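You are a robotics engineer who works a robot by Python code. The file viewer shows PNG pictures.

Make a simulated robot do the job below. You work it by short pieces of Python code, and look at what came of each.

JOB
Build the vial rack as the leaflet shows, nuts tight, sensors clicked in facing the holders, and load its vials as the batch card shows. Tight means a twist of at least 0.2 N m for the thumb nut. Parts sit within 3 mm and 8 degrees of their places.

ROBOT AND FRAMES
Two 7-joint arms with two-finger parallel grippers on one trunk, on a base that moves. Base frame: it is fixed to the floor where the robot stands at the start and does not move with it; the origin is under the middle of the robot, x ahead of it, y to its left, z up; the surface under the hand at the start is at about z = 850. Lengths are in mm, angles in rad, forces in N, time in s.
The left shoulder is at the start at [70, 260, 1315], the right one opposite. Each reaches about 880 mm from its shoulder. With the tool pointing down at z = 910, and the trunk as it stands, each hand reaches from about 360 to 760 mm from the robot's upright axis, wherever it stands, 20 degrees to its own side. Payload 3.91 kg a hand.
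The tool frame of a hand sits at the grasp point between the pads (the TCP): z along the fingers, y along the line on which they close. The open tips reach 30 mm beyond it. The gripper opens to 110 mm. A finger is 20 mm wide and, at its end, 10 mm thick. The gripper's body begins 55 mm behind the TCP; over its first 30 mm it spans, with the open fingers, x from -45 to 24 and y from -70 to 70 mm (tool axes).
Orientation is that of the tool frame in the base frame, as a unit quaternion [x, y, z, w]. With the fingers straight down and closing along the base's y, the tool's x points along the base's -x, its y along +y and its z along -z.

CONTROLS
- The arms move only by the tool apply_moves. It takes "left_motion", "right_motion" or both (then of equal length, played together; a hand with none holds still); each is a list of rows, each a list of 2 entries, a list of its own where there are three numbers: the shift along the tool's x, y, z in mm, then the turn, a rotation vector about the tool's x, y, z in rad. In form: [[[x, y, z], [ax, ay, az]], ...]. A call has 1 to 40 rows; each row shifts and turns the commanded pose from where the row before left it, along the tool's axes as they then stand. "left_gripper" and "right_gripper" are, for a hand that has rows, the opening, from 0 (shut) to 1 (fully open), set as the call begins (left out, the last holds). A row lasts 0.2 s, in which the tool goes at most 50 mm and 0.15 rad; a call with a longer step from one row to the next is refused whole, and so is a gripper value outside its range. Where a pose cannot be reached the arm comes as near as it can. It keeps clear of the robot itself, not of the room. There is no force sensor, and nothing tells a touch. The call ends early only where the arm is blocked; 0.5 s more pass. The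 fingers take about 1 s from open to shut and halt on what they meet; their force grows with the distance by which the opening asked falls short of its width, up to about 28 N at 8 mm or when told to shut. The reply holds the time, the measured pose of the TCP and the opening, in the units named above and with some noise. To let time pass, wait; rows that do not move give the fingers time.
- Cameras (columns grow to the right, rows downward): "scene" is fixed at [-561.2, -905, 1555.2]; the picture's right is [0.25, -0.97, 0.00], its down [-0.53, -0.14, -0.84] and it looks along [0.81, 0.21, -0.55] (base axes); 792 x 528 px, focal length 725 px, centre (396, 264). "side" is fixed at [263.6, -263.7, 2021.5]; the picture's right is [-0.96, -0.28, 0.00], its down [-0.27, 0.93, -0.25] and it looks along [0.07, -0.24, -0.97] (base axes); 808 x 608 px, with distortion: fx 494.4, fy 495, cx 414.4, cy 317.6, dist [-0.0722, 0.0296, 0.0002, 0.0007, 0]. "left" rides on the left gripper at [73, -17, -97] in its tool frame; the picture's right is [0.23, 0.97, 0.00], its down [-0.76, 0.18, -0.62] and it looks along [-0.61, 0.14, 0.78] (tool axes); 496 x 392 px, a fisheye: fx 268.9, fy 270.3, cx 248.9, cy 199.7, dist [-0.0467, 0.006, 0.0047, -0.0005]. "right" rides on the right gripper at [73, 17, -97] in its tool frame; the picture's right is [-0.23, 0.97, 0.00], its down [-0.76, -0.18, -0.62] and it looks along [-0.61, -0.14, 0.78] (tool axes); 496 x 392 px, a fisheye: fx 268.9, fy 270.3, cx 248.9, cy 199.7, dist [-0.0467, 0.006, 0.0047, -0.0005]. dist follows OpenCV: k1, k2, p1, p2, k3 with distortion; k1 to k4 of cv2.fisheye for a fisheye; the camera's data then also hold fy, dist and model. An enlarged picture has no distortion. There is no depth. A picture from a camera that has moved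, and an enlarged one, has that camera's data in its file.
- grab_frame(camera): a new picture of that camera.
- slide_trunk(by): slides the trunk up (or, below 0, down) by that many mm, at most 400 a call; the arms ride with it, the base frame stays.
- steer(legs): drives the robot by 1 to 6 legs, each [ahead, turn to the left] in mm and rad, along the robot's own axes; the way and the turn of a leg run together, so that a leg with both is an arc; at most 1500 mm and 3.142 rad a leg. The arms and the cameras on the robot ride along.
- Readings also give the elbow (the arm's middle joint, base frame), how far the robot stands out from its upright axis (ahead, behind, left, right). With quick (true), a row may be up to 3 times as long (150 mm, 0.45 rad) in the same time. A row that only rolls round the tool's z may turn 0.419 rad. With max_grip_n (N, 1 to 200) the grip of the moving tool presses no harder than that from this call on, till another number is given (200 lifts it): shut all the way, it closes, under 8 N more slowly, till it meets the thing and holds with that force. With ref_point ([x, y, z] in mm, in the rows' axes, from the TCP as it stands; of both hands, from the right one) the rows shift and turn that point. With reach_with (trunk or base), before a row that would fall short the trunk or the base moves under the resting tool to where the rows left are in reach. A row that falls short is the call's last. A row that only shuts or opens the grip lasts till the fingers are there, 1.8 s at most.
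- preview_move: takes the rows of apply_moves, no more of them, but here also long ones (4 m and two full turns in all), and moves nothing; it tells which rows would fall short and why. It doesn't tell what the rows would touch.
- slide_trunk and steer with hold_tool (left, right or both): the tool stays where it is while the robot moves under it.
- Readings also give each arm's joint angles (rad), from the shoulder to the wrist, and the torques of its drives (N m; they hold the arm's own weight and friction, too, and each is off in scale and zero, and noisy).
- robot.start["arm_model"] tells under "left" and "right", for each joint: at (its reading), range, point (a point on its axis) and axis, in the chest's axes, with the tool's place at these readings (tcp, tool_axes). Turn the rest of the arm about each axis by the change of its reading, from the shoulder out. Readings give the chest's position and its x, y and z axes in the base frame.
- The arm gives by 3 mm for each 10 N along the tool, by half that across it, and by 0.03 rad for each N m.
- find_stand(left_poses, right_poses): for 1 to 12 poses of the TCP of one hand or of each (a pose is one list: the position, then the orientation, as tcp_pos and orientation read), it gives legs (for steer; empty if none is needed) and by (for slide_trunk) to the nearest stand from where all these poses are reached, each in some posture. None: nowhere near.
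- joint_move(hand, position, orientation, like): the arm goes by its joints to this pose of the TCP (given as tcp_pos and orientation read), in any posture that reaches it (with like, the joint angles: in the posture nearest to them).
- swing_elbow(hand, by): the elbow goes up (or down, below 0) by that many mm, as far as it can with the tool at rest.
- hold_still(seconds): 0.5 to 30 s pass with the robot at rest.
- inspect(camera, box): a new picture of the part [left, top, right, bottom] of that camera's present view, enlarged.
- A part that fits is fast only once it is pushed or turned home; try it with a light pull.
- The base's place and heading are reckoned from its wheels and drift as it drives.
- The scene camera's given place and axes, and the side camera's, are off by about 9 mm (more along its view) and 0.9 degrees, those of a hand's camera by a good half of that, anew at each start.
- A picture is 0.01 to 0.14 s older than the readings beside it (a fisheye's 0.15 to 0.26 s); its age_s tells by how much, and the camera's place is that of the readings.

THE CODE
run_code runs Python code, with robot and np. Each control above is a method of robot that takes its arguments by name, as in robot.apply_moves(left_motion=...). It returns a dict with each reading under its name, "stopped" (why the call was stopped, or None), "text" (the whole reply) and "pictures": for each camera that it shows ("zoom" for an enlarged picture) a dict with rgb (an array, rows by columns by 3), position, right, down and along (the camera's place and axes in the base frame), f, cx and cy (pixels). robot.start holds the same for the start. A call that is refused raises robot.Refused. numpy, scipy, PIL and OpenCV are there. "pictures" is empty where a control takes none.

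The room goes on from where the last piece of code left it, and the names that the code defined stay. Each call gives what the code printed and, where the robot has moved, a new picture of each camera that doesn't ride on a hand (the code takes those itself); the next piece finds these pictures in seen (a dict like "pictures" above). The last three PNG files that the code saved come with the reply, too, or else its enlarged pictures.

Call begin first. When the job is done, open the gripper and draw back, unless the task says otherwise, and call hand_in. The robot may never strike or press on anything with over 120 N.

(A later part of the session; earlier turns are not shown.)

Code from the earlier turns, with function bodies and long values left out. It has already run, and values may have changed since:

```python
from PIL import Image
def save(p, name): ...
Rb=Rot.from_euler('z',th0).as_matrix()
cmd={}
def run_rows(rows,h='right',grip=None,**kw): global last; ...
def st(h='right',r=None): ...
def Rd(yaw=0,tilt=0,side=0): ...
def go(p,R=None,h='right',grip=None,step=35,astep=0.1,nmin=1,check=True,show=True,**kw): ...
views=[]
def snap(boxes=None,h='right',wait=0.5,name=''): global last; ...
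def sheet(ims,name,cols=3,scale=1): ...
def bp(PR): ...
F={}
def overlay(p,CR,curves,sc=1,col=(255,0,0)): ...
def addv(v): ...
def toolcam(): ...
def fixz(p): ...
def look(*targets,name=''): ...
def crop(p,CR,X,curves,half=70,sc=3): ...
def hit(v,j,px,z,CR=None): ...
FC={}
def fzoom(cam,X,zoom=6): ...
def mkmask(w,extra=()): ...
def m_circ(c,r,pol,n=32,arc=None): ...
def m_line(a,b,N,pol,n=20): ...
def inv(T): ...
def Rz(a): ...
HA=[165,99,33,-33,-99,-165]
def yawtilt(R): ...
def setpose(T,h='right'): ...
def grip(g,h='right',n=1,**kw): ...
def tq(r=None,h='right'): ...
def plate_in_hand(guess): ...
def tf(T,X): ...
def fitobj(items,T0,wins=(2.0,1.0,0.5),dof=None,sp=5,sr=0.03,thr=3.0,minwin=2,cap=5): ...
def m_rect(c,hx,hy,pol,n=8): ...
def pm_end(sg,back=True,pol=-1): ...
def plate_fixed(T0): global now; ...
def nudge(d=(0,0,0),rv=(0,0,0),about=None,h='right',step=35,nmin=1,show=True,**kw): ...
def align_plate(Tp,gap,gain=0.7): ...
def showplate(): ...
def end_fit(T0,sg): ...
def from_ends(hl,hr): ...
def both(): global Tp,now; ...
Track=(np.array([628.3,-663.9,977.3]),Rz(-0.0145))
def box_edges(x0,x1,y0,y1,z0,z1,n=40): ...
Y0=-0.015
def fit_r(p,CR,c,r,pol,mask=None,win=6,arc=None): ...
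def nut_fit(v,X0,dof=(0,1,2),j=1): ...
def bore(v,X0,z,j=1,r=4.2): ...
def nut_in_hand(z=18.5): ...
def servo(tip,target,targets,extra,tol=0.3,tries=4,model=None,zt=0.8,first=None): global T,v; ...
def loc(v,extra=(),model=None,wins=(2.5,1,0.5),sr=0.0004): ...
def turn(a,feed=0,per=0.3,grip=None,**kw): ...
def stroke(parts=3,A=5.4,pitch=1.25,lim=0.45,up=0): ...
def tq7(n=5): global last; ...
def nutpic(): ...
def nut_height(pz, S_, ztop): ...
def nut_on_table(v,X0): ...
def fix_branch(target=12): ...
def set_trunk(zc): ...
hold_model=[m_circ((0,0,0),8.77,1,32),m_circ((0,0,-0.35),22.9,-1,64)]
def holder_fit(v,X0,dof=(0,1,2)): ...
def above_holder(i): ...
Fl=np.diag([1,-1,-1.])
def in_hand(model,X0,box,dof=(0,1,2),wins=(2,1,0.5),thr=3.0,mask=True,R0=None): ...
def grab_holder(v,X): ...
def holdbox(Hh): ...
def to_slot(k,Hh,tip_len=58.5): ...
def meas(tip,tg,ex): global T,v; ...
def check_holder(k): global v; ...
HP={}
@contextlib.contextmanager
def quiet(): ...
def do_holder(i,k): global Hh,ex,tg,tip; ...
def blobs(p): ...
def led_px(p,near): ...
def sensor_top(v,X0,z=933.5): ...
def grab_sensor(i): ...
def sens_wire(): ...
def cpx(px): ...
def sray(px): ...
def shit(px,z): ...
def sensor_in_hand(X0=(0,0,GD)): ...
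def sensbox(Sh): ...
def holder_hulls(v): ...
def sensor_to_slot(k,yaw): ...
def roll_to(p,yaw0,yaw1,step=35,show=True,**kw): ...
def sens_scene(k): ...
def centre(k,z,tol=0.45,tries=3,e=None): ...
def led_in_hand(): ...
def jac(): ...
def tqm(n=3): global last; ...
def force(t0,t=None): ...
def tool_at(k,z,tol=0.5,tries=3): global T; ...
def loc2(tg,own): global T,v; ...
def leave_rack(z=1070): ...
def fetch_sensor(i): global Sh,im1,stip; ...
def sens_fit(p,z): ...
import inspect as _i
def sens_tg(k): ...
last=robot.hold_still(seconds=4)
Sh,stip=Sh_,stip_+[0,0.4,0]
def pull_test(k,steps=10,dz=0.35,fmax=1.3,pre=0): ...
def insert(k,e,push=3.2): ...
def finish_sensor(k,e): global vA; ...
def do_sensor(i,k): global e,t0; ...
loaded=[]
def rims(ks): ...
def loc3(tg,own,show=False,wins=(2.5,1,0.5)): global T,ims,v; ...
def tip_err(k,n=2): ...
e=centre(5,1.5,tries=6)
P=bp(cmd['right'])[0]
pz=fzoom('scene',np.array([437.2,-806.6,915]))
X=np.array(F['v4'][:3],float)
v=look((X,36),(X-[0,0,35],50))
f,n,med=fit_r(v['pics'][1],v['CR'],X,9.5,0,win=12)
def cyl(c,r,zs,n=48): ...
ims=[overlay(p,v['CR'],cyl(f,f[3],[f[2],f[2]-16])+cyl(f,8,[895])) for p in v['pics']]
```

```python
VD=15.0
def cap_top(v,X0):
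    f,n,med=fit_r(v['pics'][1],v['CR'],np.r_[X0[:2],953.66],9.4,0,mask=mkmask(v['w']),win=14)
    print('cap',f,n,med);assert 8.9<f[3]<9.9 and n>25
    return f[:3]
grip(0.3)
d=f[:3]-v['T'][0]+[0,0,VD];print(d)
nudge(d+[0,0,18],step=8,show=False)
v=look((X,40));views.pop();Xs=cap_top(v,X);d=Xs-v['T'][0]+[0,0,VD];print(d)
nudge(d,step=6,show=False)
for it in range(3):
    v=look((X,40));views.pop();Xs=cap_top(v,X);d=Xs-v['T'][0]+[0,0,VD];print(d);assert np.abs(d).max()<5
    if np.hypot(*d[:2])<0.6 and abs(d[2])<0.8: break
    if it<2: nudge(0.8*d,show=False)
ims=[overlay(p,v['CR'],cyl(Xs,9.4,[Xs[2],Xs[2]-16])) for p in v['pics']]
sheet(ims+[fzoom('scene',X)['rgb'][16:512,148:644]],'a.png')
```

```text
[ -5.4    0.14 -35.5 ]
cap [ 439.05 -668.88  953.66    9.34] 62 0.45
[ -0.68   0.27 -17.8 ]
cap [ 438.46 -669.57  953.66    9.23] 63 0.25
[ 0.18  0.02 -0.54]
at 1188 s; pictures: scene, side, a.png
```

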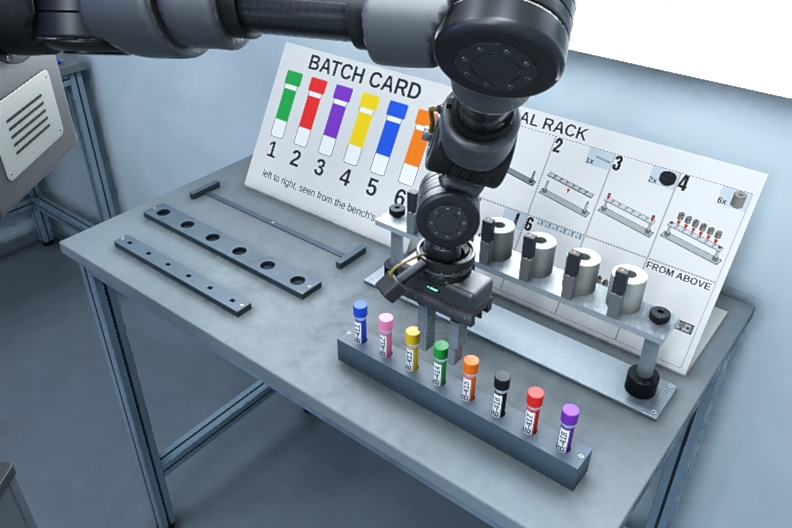

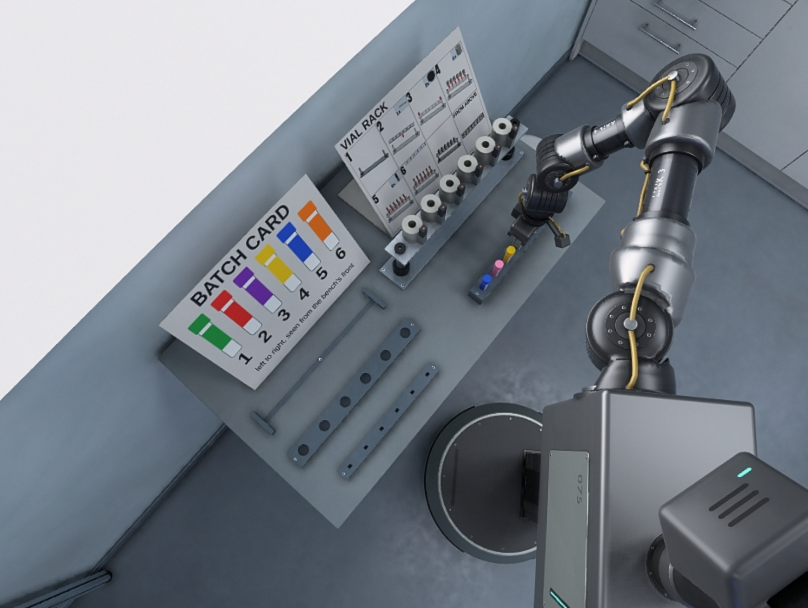

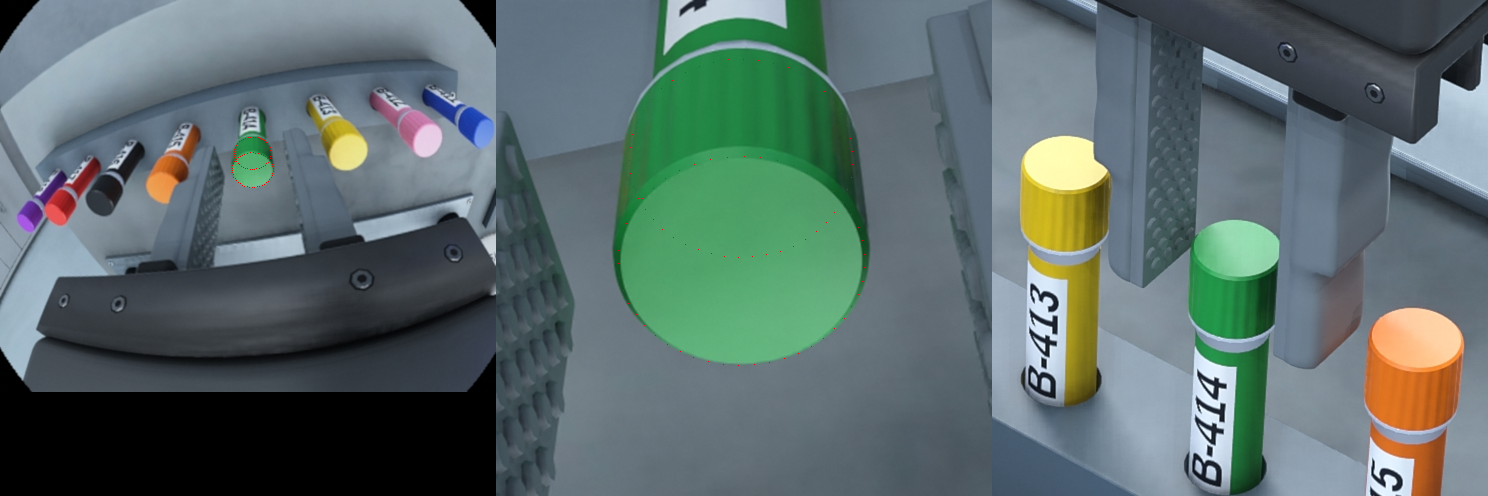

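```python
zt=VD-d[2]
t0=tqm()
grip(0,max_grip_n=20);grip(0,n=3);print(last['right_gripper_width'],force(t0,tqm(2)))
nudge((0,0,8),step=2,show=False);print(force(t0,tqm(2)))
nudge((0,0,20),step=4,show=False);print(force(t0,tqm(2)))
nudge((0,0,32),step=6,show=False);print(force(t0,tqm(2)),last['right_gripper_width'])
nudge((15,0,40),step=15)
vv=snap([[205,70,315,205]]);fixz(vv['pics'][1]);views.pop()
Tc=vv['T'];pz=fzoom('scene',tf(Tc,np.array([0,0,65.])),5)
sheet([vv['pics'][1]['rgb'],pz['rgb']],'a.png',cols=2)
```

```text
18.6 [-0.12  0.07  0.95]
[ 0.21 -0.3   0.63]
[ 0.17 -0.48  2.64]
[ 0.35 -0.23  2.36] 18.6
right meas [ 452.48 -670.74 1070.9 ] err [ 1.33 -2.38 -3.81] rot mrad [-1.18 -4.31  1.19] w 18.6 q [1.206, 2.044, -1.733, 2.164, -1.07, -0.129, 2.246] zc 1404.0
Traceback (most recent call last):
  File "code119", line 9, in <module>
    Tc=vv['T'];pz=fzoom('scene',tf(Tc,np.array([0,0,65.])),5)
       ~~^^^^^
KeyError: 'T'
at 1201 s; pictures: scene, side, 2546_zoom.png
```

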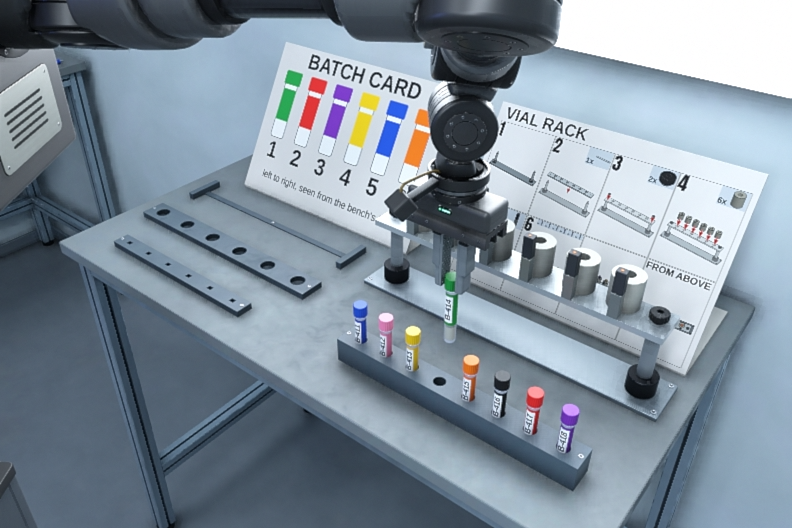

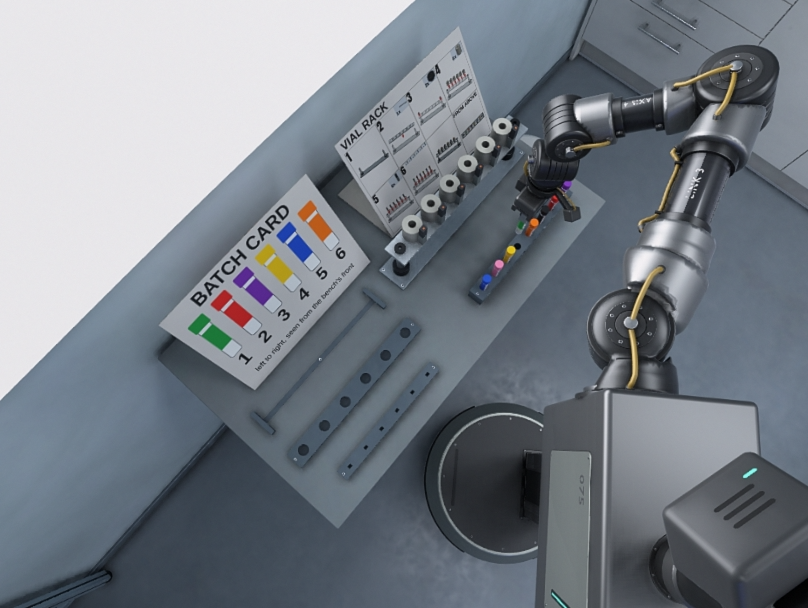

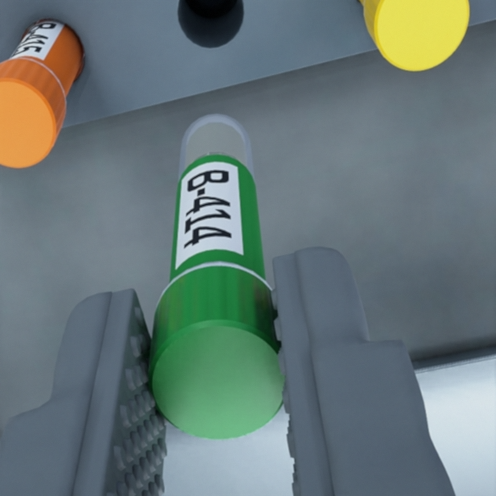

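```python
vv=addv(snap([[215,80,300,190]]));fixz(vv['pics'][1]);views.pop()
Tc=vv['T'];pz=fzoom('scene',tf(Tc,np.array([0,0,65.])),5)
tc=toolcam();CRt=(Fl@tc[0],Fl@tc[1]);print(Fl,zt)
def vcurves(zs=((0,9.3),(-16,9.5),(-20,8),(-70,8),(-92,8))): return [m_circ([0,0,-zt+z],r,0,48)[0] for z,r in zs]+[np.array([[0,0,-zt-100.]])]
im0=overlay(vv['pics'][1],CRt,vcurves(),1.5)
im1=overlay(pz,FC['scene'],[tf(Tc,c@Fl.T) for c in vcurves()],1.4)
sheet([im0,im1[:,250:900]],'a.png',cols=2)
```

```text
[[ 1.  0.  0.]
 [ 0. -1.  0.]
 [ 0.  0. -1.]] 15.53588514954231
at 1202 s; pictures: scene, side, a.png
```

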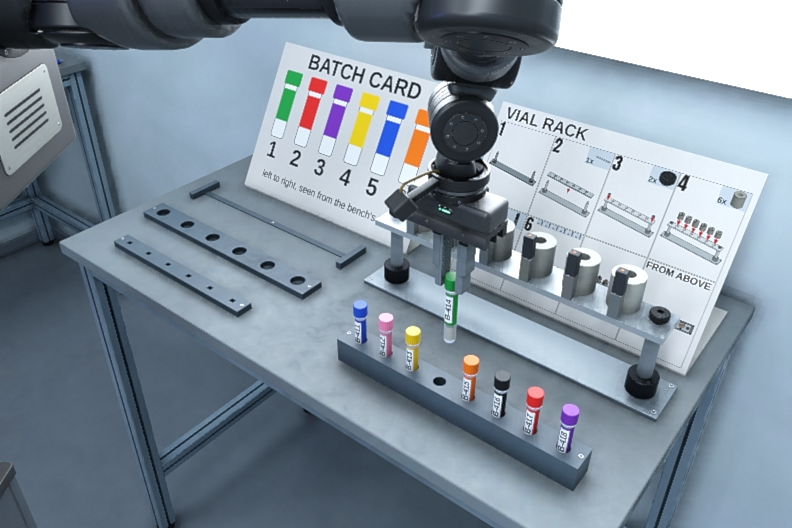

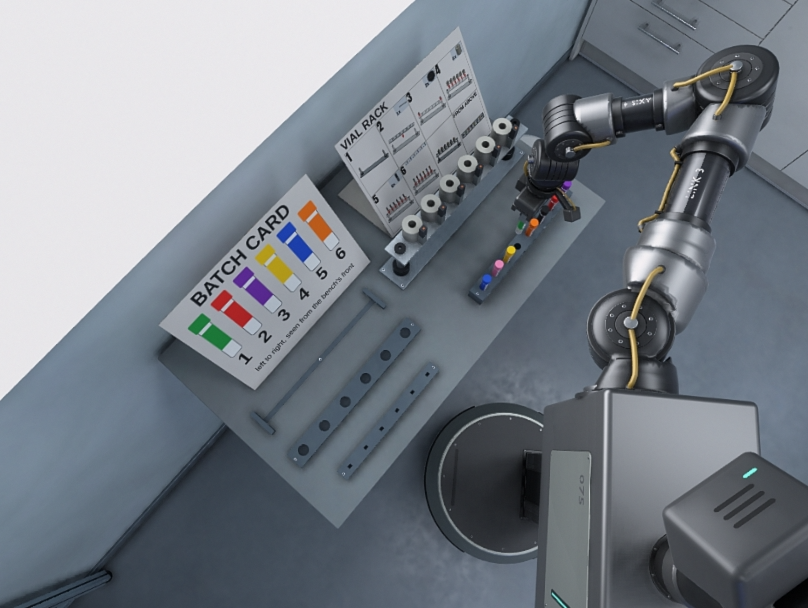

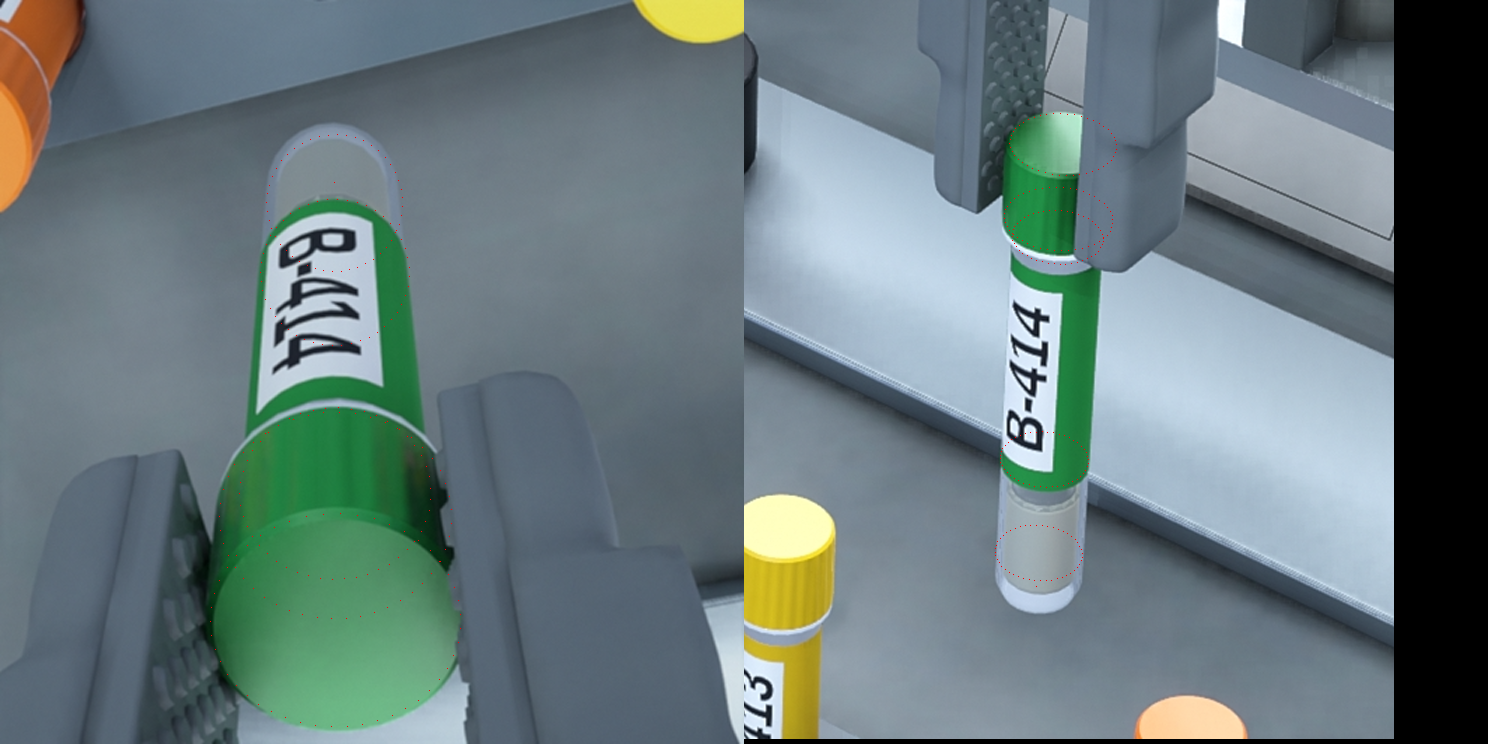

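```python
VL=101.0
a0=np.arctan2(CRt[0][1],CRt[0][0]);da=np.arccos(8/np.hypot(*CRt[0][:2]))
def sil(a,r=8.05,z0=-30,z1=-68):
    N=np.array([np.cos(a),np.sin(a),0]);return m_line(r*N+[0,0,z0],r*N+[0,0,z1],N,0,24)
vial_model=[m_circ([0,0,0],9.25,0,48),m_circ([0,0,-69.7],8.05,0,16,arc=(a0-1.0,a0+1.0)),sil(a0+da),sil(a0-da)]
def vial_fit(zt):
    global Vh,vtip,imv
    vv=snap([[215,80,300,190]]);fixz(vv['pics'][1]);views.pop();p=vv['pics'][1]
    T_,info=fitobj([(p,CRt,vial_model,None)],(np.array([0,0.,-zt]),np.eye(3)),dof=[0,1,3,4],wins=(1.0,0.6,0.35),sr=0.02)
    Vh=(Fl@T_[0],Fl@T_[1]);vtip=tf(Vh,np.array([0,0,-VL]));print('vial top',Vh[0],'tip',vtip,info)
    imv=overlay(p,CRt,[tf(T_,m[0]) for m in vial_model],1)
vial_fit(zt)
def vialhull(): return [[tf(Vh,np.array([r*np.cos(a),r*np.sin(a),z])) for a in np.linspace(0,6.28,16) for r,z in ((10.3,0),(10.3,-18),(8.8,-VL))]]
k=0
Pk=tf(Track,np.array([HP[k][0],HP[k][1],49.2]));print(Pk)
go((500,-650,1185),Rd(Y0),step=30)
go((560,Pk[1],1185),Rd(Y0),step=30)
go((Pk[0],Pk[1],1185),Rd(Y0),step=20)
T=loc3([((7,HA[k],49),45),((0,HA[k]-66,49),45)],vialhull(),True)
print(tf(T,vtip)-np.r_[HP[k][:2],49.2])
sheet(ims+[imv],'a.png',cols=2)
```

```text
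vial top [-0.48  0.04 15.54] tip [  0.27  -0.3  116.53] [(104, 0.4)]
[ 637.13 -498.98 1026.5 ]
right meas [ 500.47 -652.97 1178.5 ] err [ 0.47 -2.97 -6.5 ] rot mrad [-3.53 -2.74 -0.77] w 18.6 q [0.901, 2.061, -1.129, 2.173, -1.264, 0.148, 2.375] zc 1404.3
right meas [ 560.64 -501.12 1180.7 ] err [ 0.64 -2.14 -4.3 ] rot mrad [-3.53 -2.74 -0.77] w 18.6 q [-0.141, 1.929, -0.066, 2.224, -1.187, 0.15, 2.868] zc 1403.5
right meas [ 637.78 -500.19 1182.  ] err [ 0.65 -1.21 -3.  ] rot mrad [ 0.39 -1.96 -0.77] w 18.6 q [-0.435, 2.021, 0.103, 1.915, -1.087, 0.258, 2.704] zc 1405.0
tool [  8.21 165.   204.25] reading [  8.15 164.44 204.18] [(71, 0.2), (15, 0.13), (25, 0.14), (219, 0.2), (61, 0.54), (134, 0.33)]
[ 1.64 -0.45 38.52]
at 1208 s; pictures: scene, side, a.png
```

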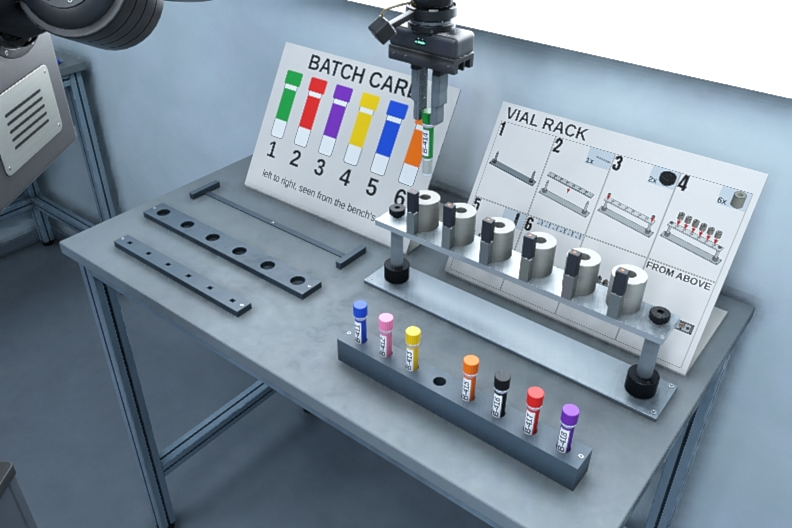

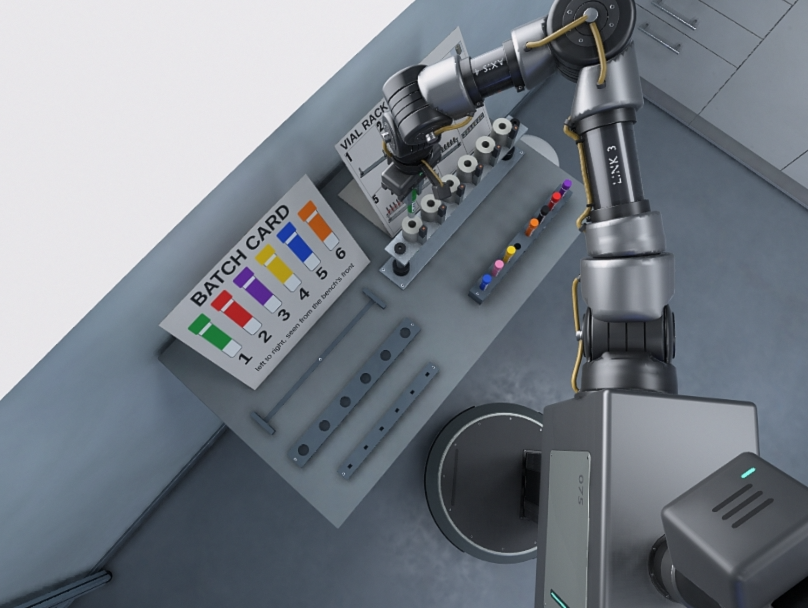

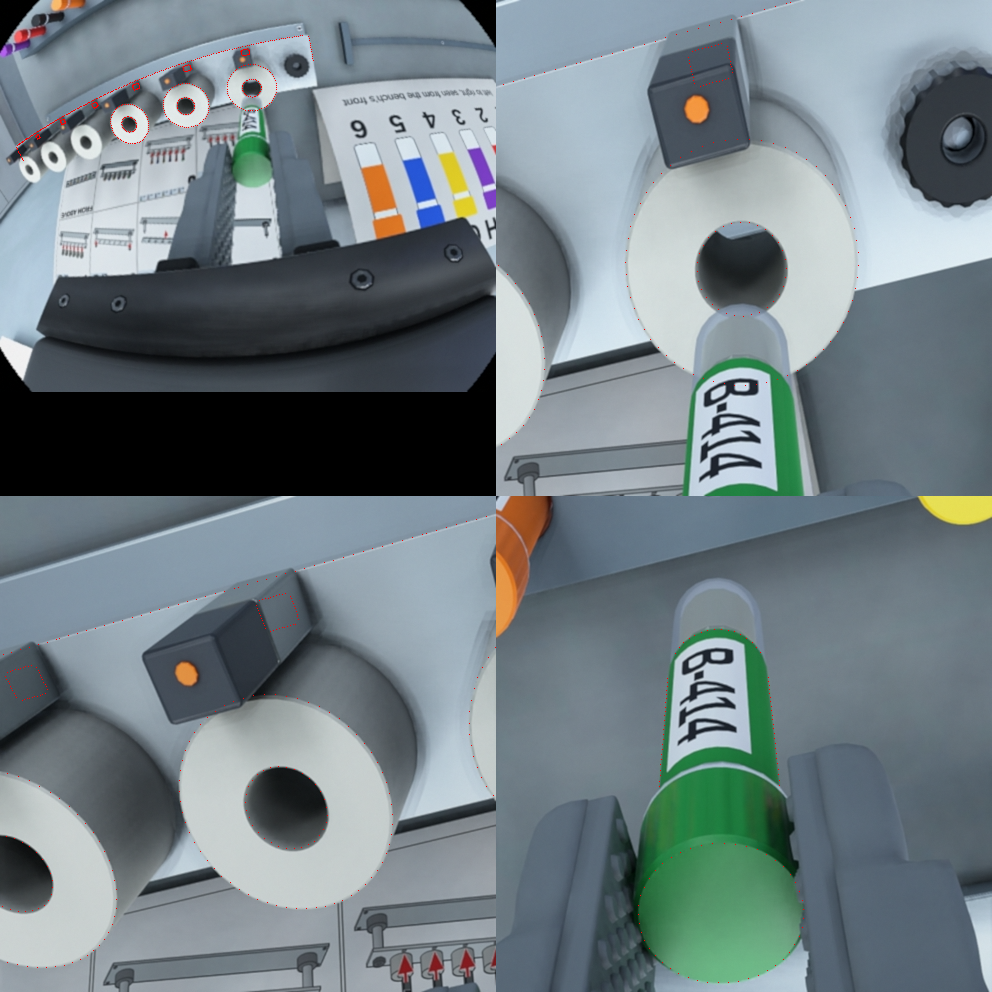

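```python
print(Rb.T@np.array(last['right_elbow']))
def vial_err(k,show=False):
    k2=k+1 if k<5 else 4
    T=loc3([((7,HA[k],49),45),((0,HA[k2],49),45)],vialhull(),show)
    top=tf(T,Vh[0]);tip=tf(T,vtip);ax=(top-tip)/VL
    z=max(tip[2],min(49.2,(tip[2]+49.2)/2));c=tip+ax*(z-tip[2])/ax[2]
    return np.r_[c[:2]-HP[k][:2],tip[2]-49.2],ax
def vcentre(k,z,tol=0.45,tries=5):
    e,ax=vial_err(k)
    for i in range(tries):
        if np.hypot(*e[:2])<tol and abs(e[2]-z)<1.5: break
        nudge(Track[1]@np.r_[-0.75*e[:2],z-e[2]],step=10,show=False);e,ax=vial_err(k);print('  centre',e,ax[:2]*1e3)
    return e,ax
e,ax=vcentre(0,3);assert np.hypot(*e[:2])<0.9
t0=tqm()
for dz in (8,12):
    nudge(np.r_[-0.5*e[:2],-dz],step=2,show=False);e,ax=vial_err(0,True);Fz=force(t0,tqm(2));print(e,ax[:2]*1e3,Fz);assert abs(Fz[2])<4
sheet(ims,'a.png')
```

```text
[ 479.43 -648.87 1543.7 ]
  centre [-0.25  0.72  1.58] [5.7  5.41]
  centre [ 0.54 -0.43  2.67] [6.44 4.5 ]
  centre [-0.72 -0.29  2.56] [5.77 5.39]
  centre [0.25 0.34 3.31] [5.59 4.9 ]
tool [  5.98 166.39 162.19] reading [  5.42 166.33 161.64] [(85, 0.27), (9, 0.25), (22, 0.45), (190, 0.15), (28, 0.51), (108, 0.51)]
[-0.51  0.82 -3.54] [5.58 5.42] [0.22 0.08 0.81]
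tool [  6.56 164.22 148.9 ] reading [  6.13 164.2  149.87] [(71, 0.29), (0, None), (15, 0.24), (187, 0.17), (17, 1.21), (105, 0.32)]
[  0.06  -1.38 -16.83] [6.02 6.01] [ 0.02 -0.14 -0.65]
at 1220 s; pictures: scene, side, a.png
```

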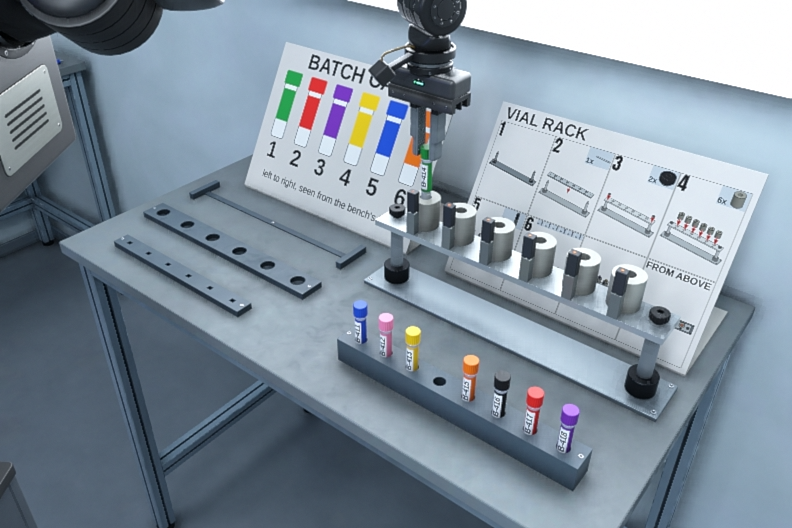

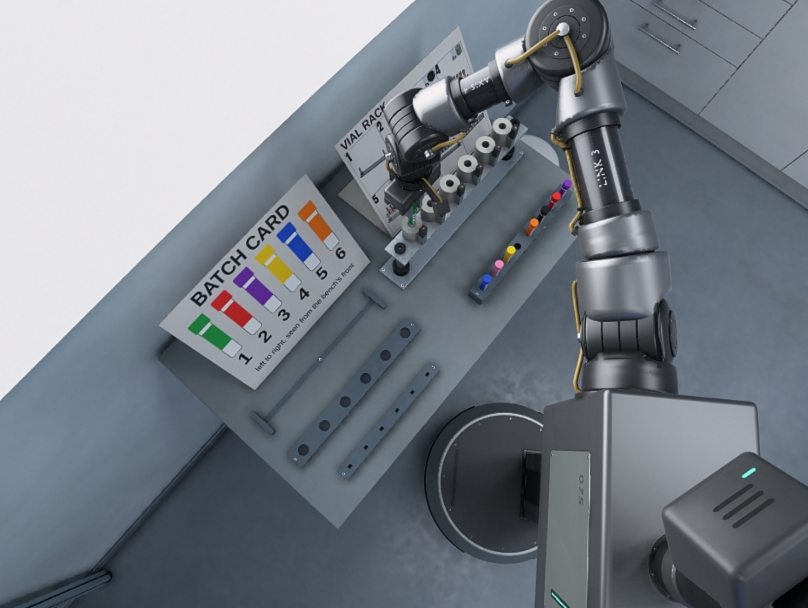

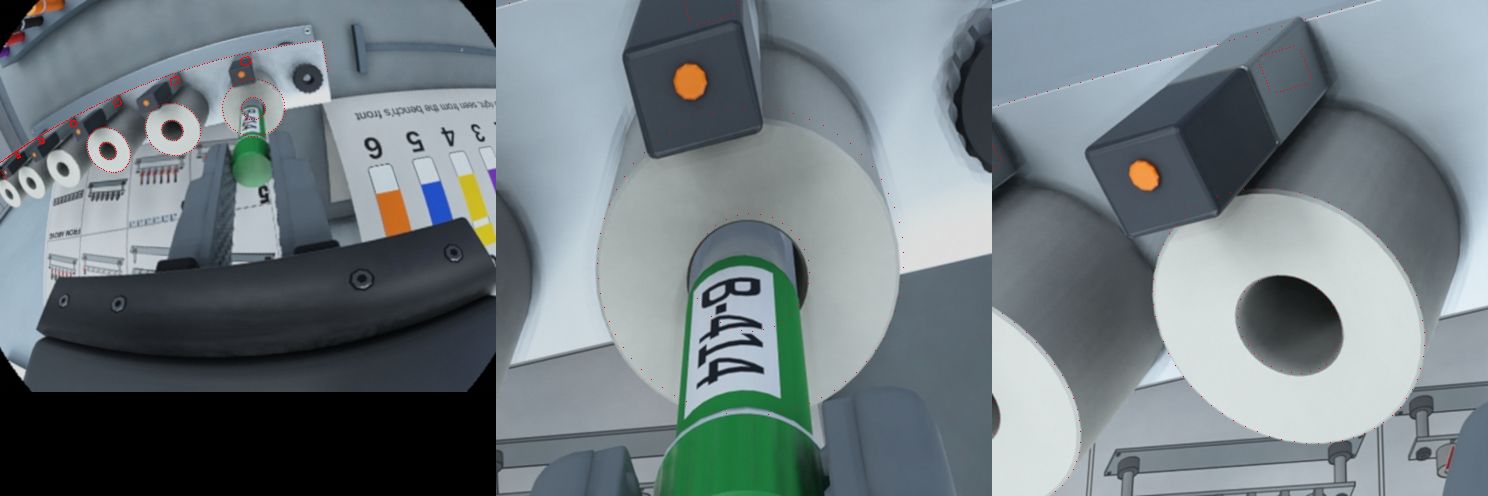

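```python
for zz in (-35,-55,-72,-80):
    nudge(np.r_[-0.5*e[:2],zz-e[2]],step=3,show=False);e,ax=vial_err(0,False);Fz=force(t0,tqm(2));print(e,ax[:2]*1e3,Fz);assert abs(Fz[2])<5
e,ax=vial_err(0,True)
pz=fzoom('scene',tf(Track,np.array([7,HA[0],20.])),6)
sheet(ims[1:]+[pz['rgb'][16:512,148:644]],'a.png')
```

```text
[  0.29  -0.14 -33.62] [5.58 5.38] [-0.08  0.16 -0.61]
[  0.57   0.31 -56.18] [7.42 5.73] [-0.32  0.17 -1.33]
[  0.66   0.9  -71.45] [5.48 5.36] [-0.25  0.18 -3.08]
[ -0.    -1.37 -80.13] [5.86 3.57] [-0.56 -0.2  -1.92]
tool [  6.3  163.84  85.69] reading [  6.74 164.05  85.82] [(67, 0.24), (0, None), (1, 0.33), (162, 0.16), (2, 0.57), (75, 0.2)]
at 1233 s; pictures: scene, side, a.png
```

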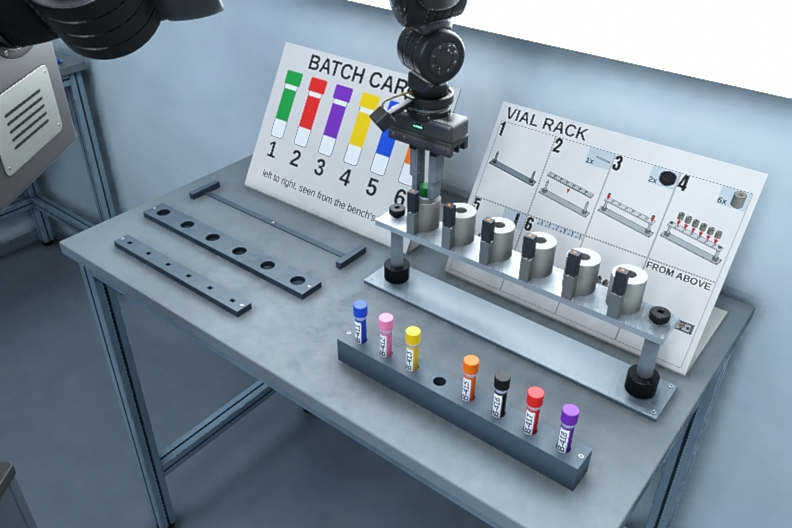

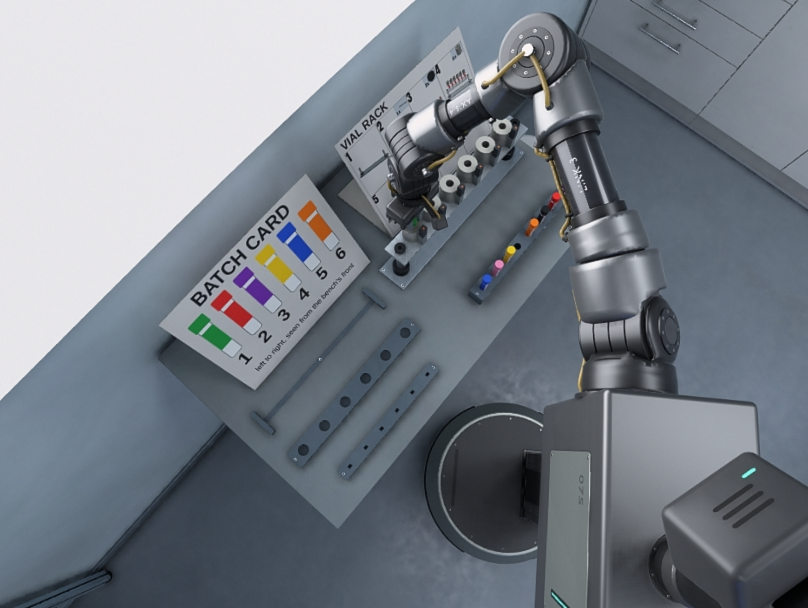

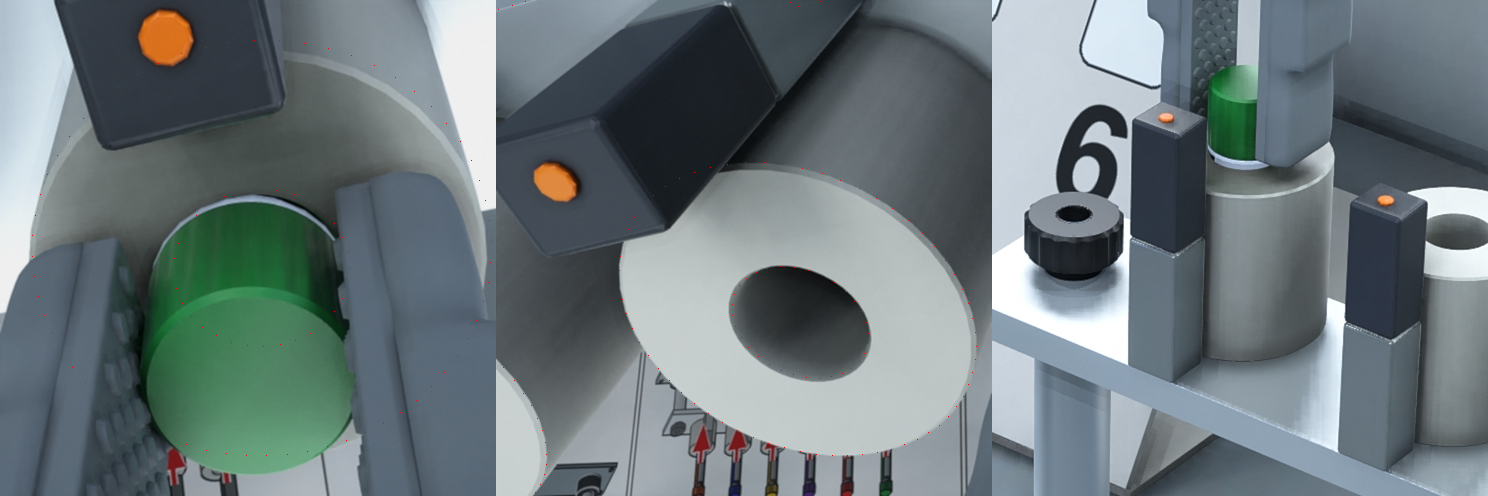

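```python
nudge(np.r_[-0.5*e[:2],-0.5],show=False);t0=tqm()
for i in range(8):
    nudge((0,0,-1),show=False);Fz=force(t0,tqm(2));e,ax=vial_err(0);print(e,Fz)
    if Fz[2]<-2: break
pz=fzoom('scene',tf(Track,np.array([7,HA[0],20.])),6)
sheet([v['pics'][1]['rgb'],pz['rgb']],'a.png',cols=2)
```

```text
[  0.05  -0.88 -82.08] [ 0.06 -0.05  0.23]
[ -0.5   -0.08 -81.99] [-0.14  0.25 -0.49]
[ -0.17   0.21 -82.  ] [ 0.22  0.93 -5.31]
at 1241 s; pictures: scene, side, a.png
```

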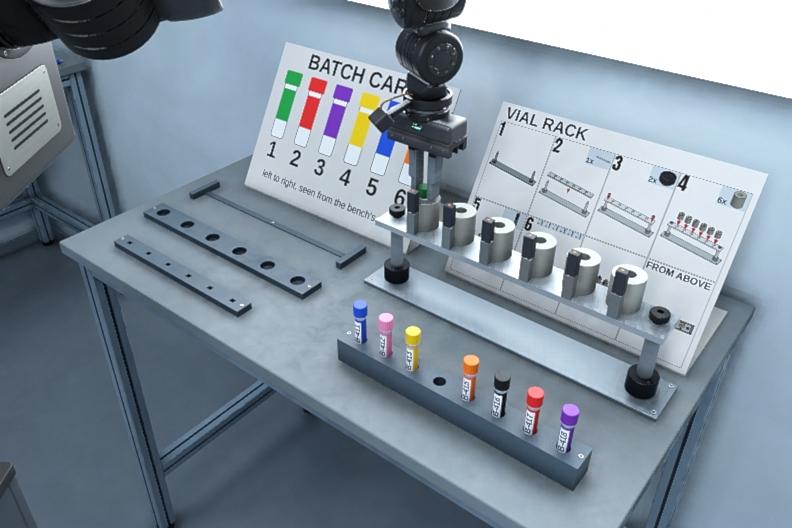

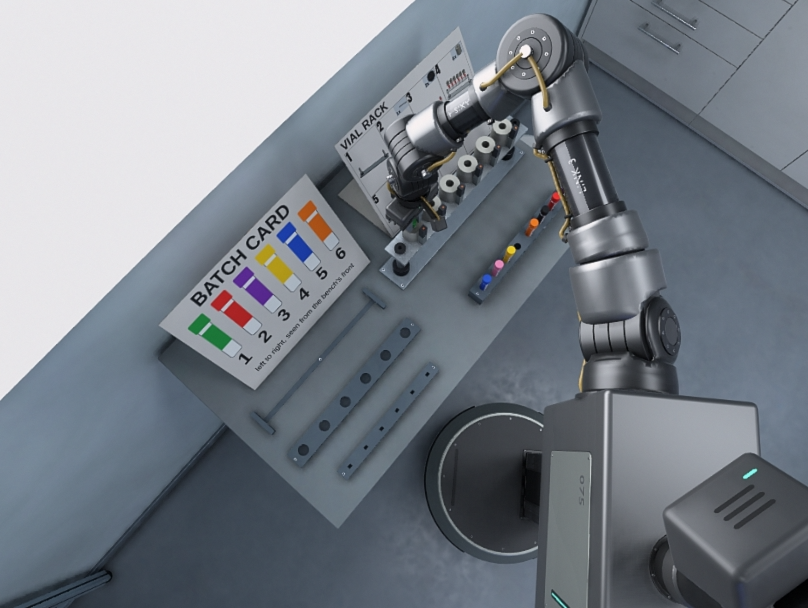

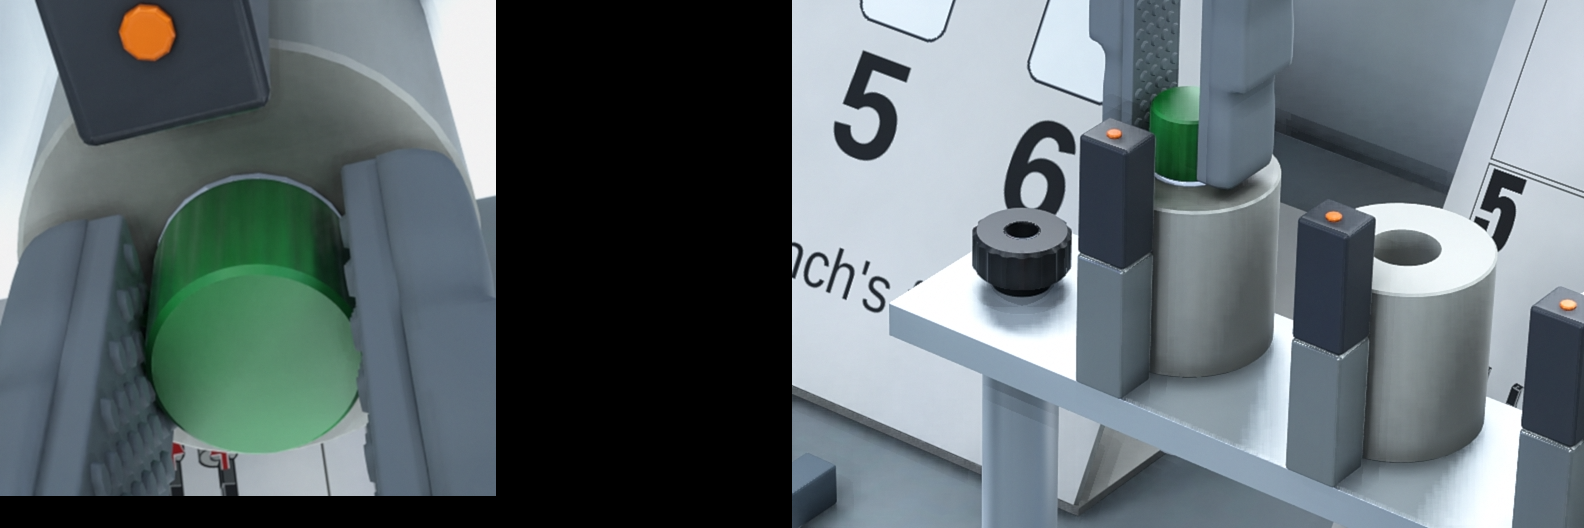

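```python
VTOP=68.3
nudge((0,0,1),show=False);grip(0.3);nudge((0,0,38),step=8,show=False)
loaded.append(0)
T=loc3([((7,HA[0],60),45),((0,HA[1],49),45)],[],True)
def cap_in_rack(k):
    f,n,med=fit_r(v['pics'][1],v['CRr'],np.r_[HP[k][:2],VTOP],9.3,0,mask=mkmask(v['w']),win=10);print('cap in rack',f,n,med);return f
f=cap_in_rack(0)
pz=fzoom('scene',tf(Track,np.array([7,HA[0],10.])),5)
sheet([overlay(v['pics'][1],v['CRr'],cyl(f,f[3],[f[2]])+[m[0] for m in rims([0])]),pz['rgb']],'a.png',cols=2)
for key in ('v7','v8','v3','v1','v5'):
    X=np.array(F[key][:3],float)
print(last['right_joint angles'])
```

```text
tool [  6.91 165.34 120.21] reading [  6.18 165.6  120.18] [(69, 0.22), (0, None), (11, 0.14), (171, 0.17), (18, 1.77), (89, 0.28)]
cap in rack [  7.   165.51  68.3    9.38] 57 0.31
[-0.726, 1.986, 0.166, 1.874, -0.913, 0.124, 2.705]
at 1244 s; pictures: scene, side, a.png
```

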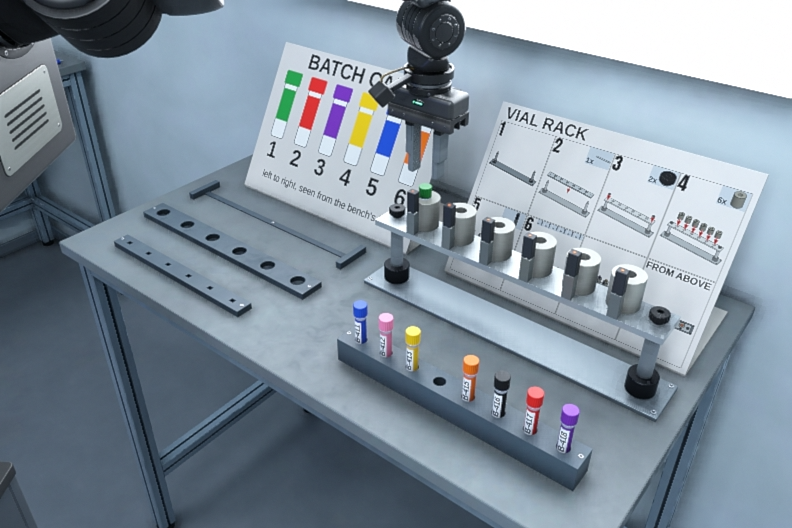

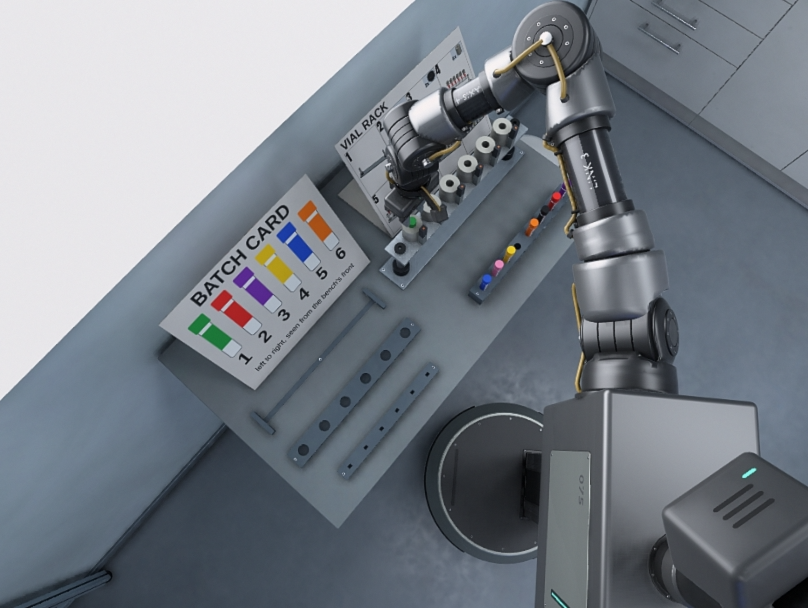

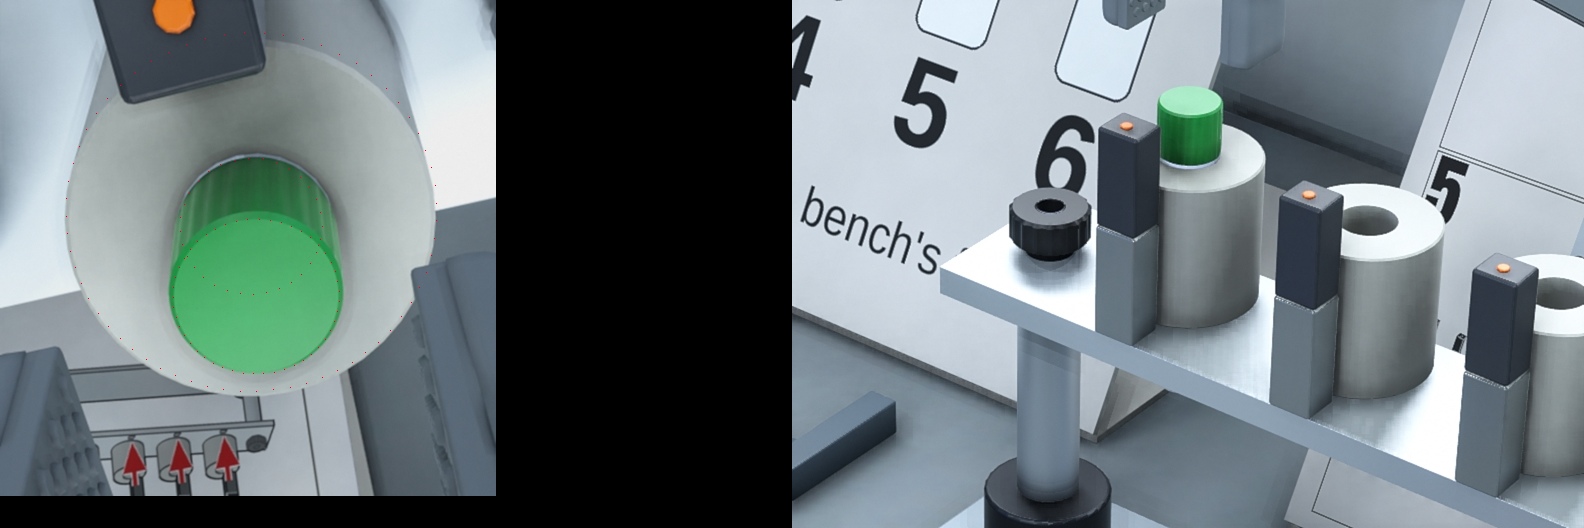

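```python
def fetch_vial(key,yaw=Y0):
    global v,zt,t0,X
    X=np.array(F[key][:3],float)
    P=bp(cmd['right'])[0]
    go((P[0],P[1],max(P[2],1110)),show=False)
    go((545,P[1],1110),show=False);fix_branch();set_trunk(1400)
    go((480,X[1],1090),Rd(yaw),show=False)
    go((X[0],X[1],1012),Rd(yaw),grip=0.3,step=25)
    v=look((X,36));views.pop();Xs=cap_top(v,X);d=Xs-v['T'][0]+[0,0,VD];print(d);assert np.hypot(*d[:2])<7 and np.hypot(*(Xs-X)[:2])<4
    nudge(d+[0,0,18],step=8,show=False)
    v=look((X,40));views.pop();Xs=cap_top(v,X);d=Xs-v['T'][0]+[0,0,VD];print(d);assert np.hypot(*d[:2])<3.5
    nudge(d*[0.8,0.8,1],step=6,show=False)
    for it in range(4):
        v=look((X,40));views.pop();Xs=cap_top(v,X);d=Xs-v['T'][0]+[0,0,VD];print(d);assert np.abs(d).max()<5
        if np.hypot(*d[:2])<0.7 and abs(d[2])<1.0: break
        if it<3: nudge(0.7*d,show=False)
    zt=VD-d[2]
    t0=tqm(2)
    grip(0,max_grip_n=20);grip(0,n=3);print('w',last['right_gripper_width']);assert 17<last['right_gripper_width']<20.5
    nudge((0,0,12),step=3,show=False);Fz=force(t0,tqm(1));print(Fz);assert abs(Fz[2])<6
    nudge((0,0,48),step=5,show=False)
    nudge((15,0,40),step=15,show=False)
    vial_fit(zt);assert np.hypot(*vtip[:2])<3
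def vial_to(k):
    global T
    Pk=tf(Track,np.array([HP[k][0],HP[k][1],49.2]));P=bp(cmd['right'])[0]
    go((P[0]+35,P[1],1185),step=30,show=False)
    go((555,Pk[1],1185),Rd(Y0),step=30,show=False)
    go((Pk[0]-1,Pk[1],1185),Rd(Y0),step=20)
    e,ax=vial_err(k)
    Tt=inv(T);ps=[[tf(Tt,np.array([-24.7+x,HA[k]+y,z_])) for x in (-7.5,7.5) for y in (-8.5,8.5) for z_ in (-0.5,74)]]
    Th,info=fitobj([(v['pics'][1],v['CRr'],hold_model,mkmask(v['w'],vialhull()+ps))],(np.r_[HP[k][:2],49.2],np.eye(3)),dof=[0,1],wins=(2,1,0.5))
    print('holder',Th[0],'was',HP[k],info,'e',e,ax[:2]*1e3);assert np.hypot(*(Th[0]-HP[k])[:2])<1.8
    HP[k]=Th[0]
def vial_in(k):
    global t0,e,imc
    e,ax=vcentre(k,3,tol=0.55);assert np.hypot(*e[:2])<1.2
    t0=tqm(2)
    for zz,stp in ((-5,2),(-17,2),(-35,3),(-55,3),(-70,3),(-79,2)):
        nudge(np.r_[-0.4*e[:2],zz-e[2]],step=stp,show=False);e,ax=vial_err(k);t1=tqm(2);Fz=force(t0,t1);t0=t1;print(e,Fz);assert abs(Fz[2])<4 and abs(e[2]-zz)<3
    for i in range(8):
        nudge(np.r_[-0.3*e[:2],-1],show=False);Fz=force(t0,tqm(2));e,ax=vial_err(k);print('  seat',e,Fz)
        if Fz[2]<-2: break
    print('cap top above plate',tf(T,Vh[0])[2]);assert abs(e[2]+82)<1.6
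    nudge((0,0,0.8),show=False);grip(0.3);nudge((0,0,38),step=8,show=False)
    loaded.append(k)
    loc3([((7,HA[k],60),45),((0,HA[k+1 if k<5 else 4],49),45)],[]);f=cap_in_rack(k)
    imc=overlay(v['pics'][1],v['CRr'],cyl(f,f[3],[f[2]])+[m[0] for m in rims([k])])
fetch_vial('v7')
vial_to(1)
sheet([imv,v['pics'][1]['rgb']],'a.png',cols=2)
```

```text
right meas [ 546.4  -498.66 1105.5 ] err [ 1.4  -0.55 -4.5 ] rot mrad [ 0.   -0.   -0.77] w 33.0 q [-0.593, 1.653, 0.396, 2.22, -1.37, -0.068, 2.854] zc 1400.8
elbow [139.1, -829.3, 1421.9] None
right meas [ 439.79 -805.16 1005.5 ] err [ 2.59  1.44 -6.5 ] rot mrad [-1.96 -0.39 -0.77] w 33.0 q [0.344, 1.915, -1.801, 1.74, -0.126, 0.154, 2.073] zc 1403.9
cap [ 436.48 -807.82  953.66    9.37] 56 0.39
[ -3.95  -2.59 -37.98]
cap [ 436.9  -806.59  953.66    9.38] 58 0.29
[  0.86   1.76 -18.96]
cap [ 437.54 -806.58  953.66    9.84] 61 0.09
[ 0.71  1.37 -0.77]
cap [ 436.34 -806.45  953.66    9.33] 58 0.19
[ 0.77  0.   -0.25]
cap [ 437.05 -806.45  953.66    9.29] 57 0.18
[-0.43 -0.49  0.17]
w 19.0
[ 0.19 -0.4  -1.19]
vial top [ 0.45 -0.01 14.83] tip [ -0.33  -0.71 115.82] [(102, 0.16)]
right meas [ 638.95 -566.01 1177.4 ] err [ 2.92 -1.48 -7.6 ] rot mrad [-2.35  1.57 -0.77] w 19.0 q [-0.337, 2.244, -0.429, 1.881, -0.611, 0.384, 2.649] zc 1399.5
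holder [ 7.39 99.44 49.2 ] was [ 7.29 99.48 49.07] [(45, 0.21)] e [ 2.19 -0.87 35.77] [-8.91  7.98]
at 1272 s; pictures: scene, side, a.png
```

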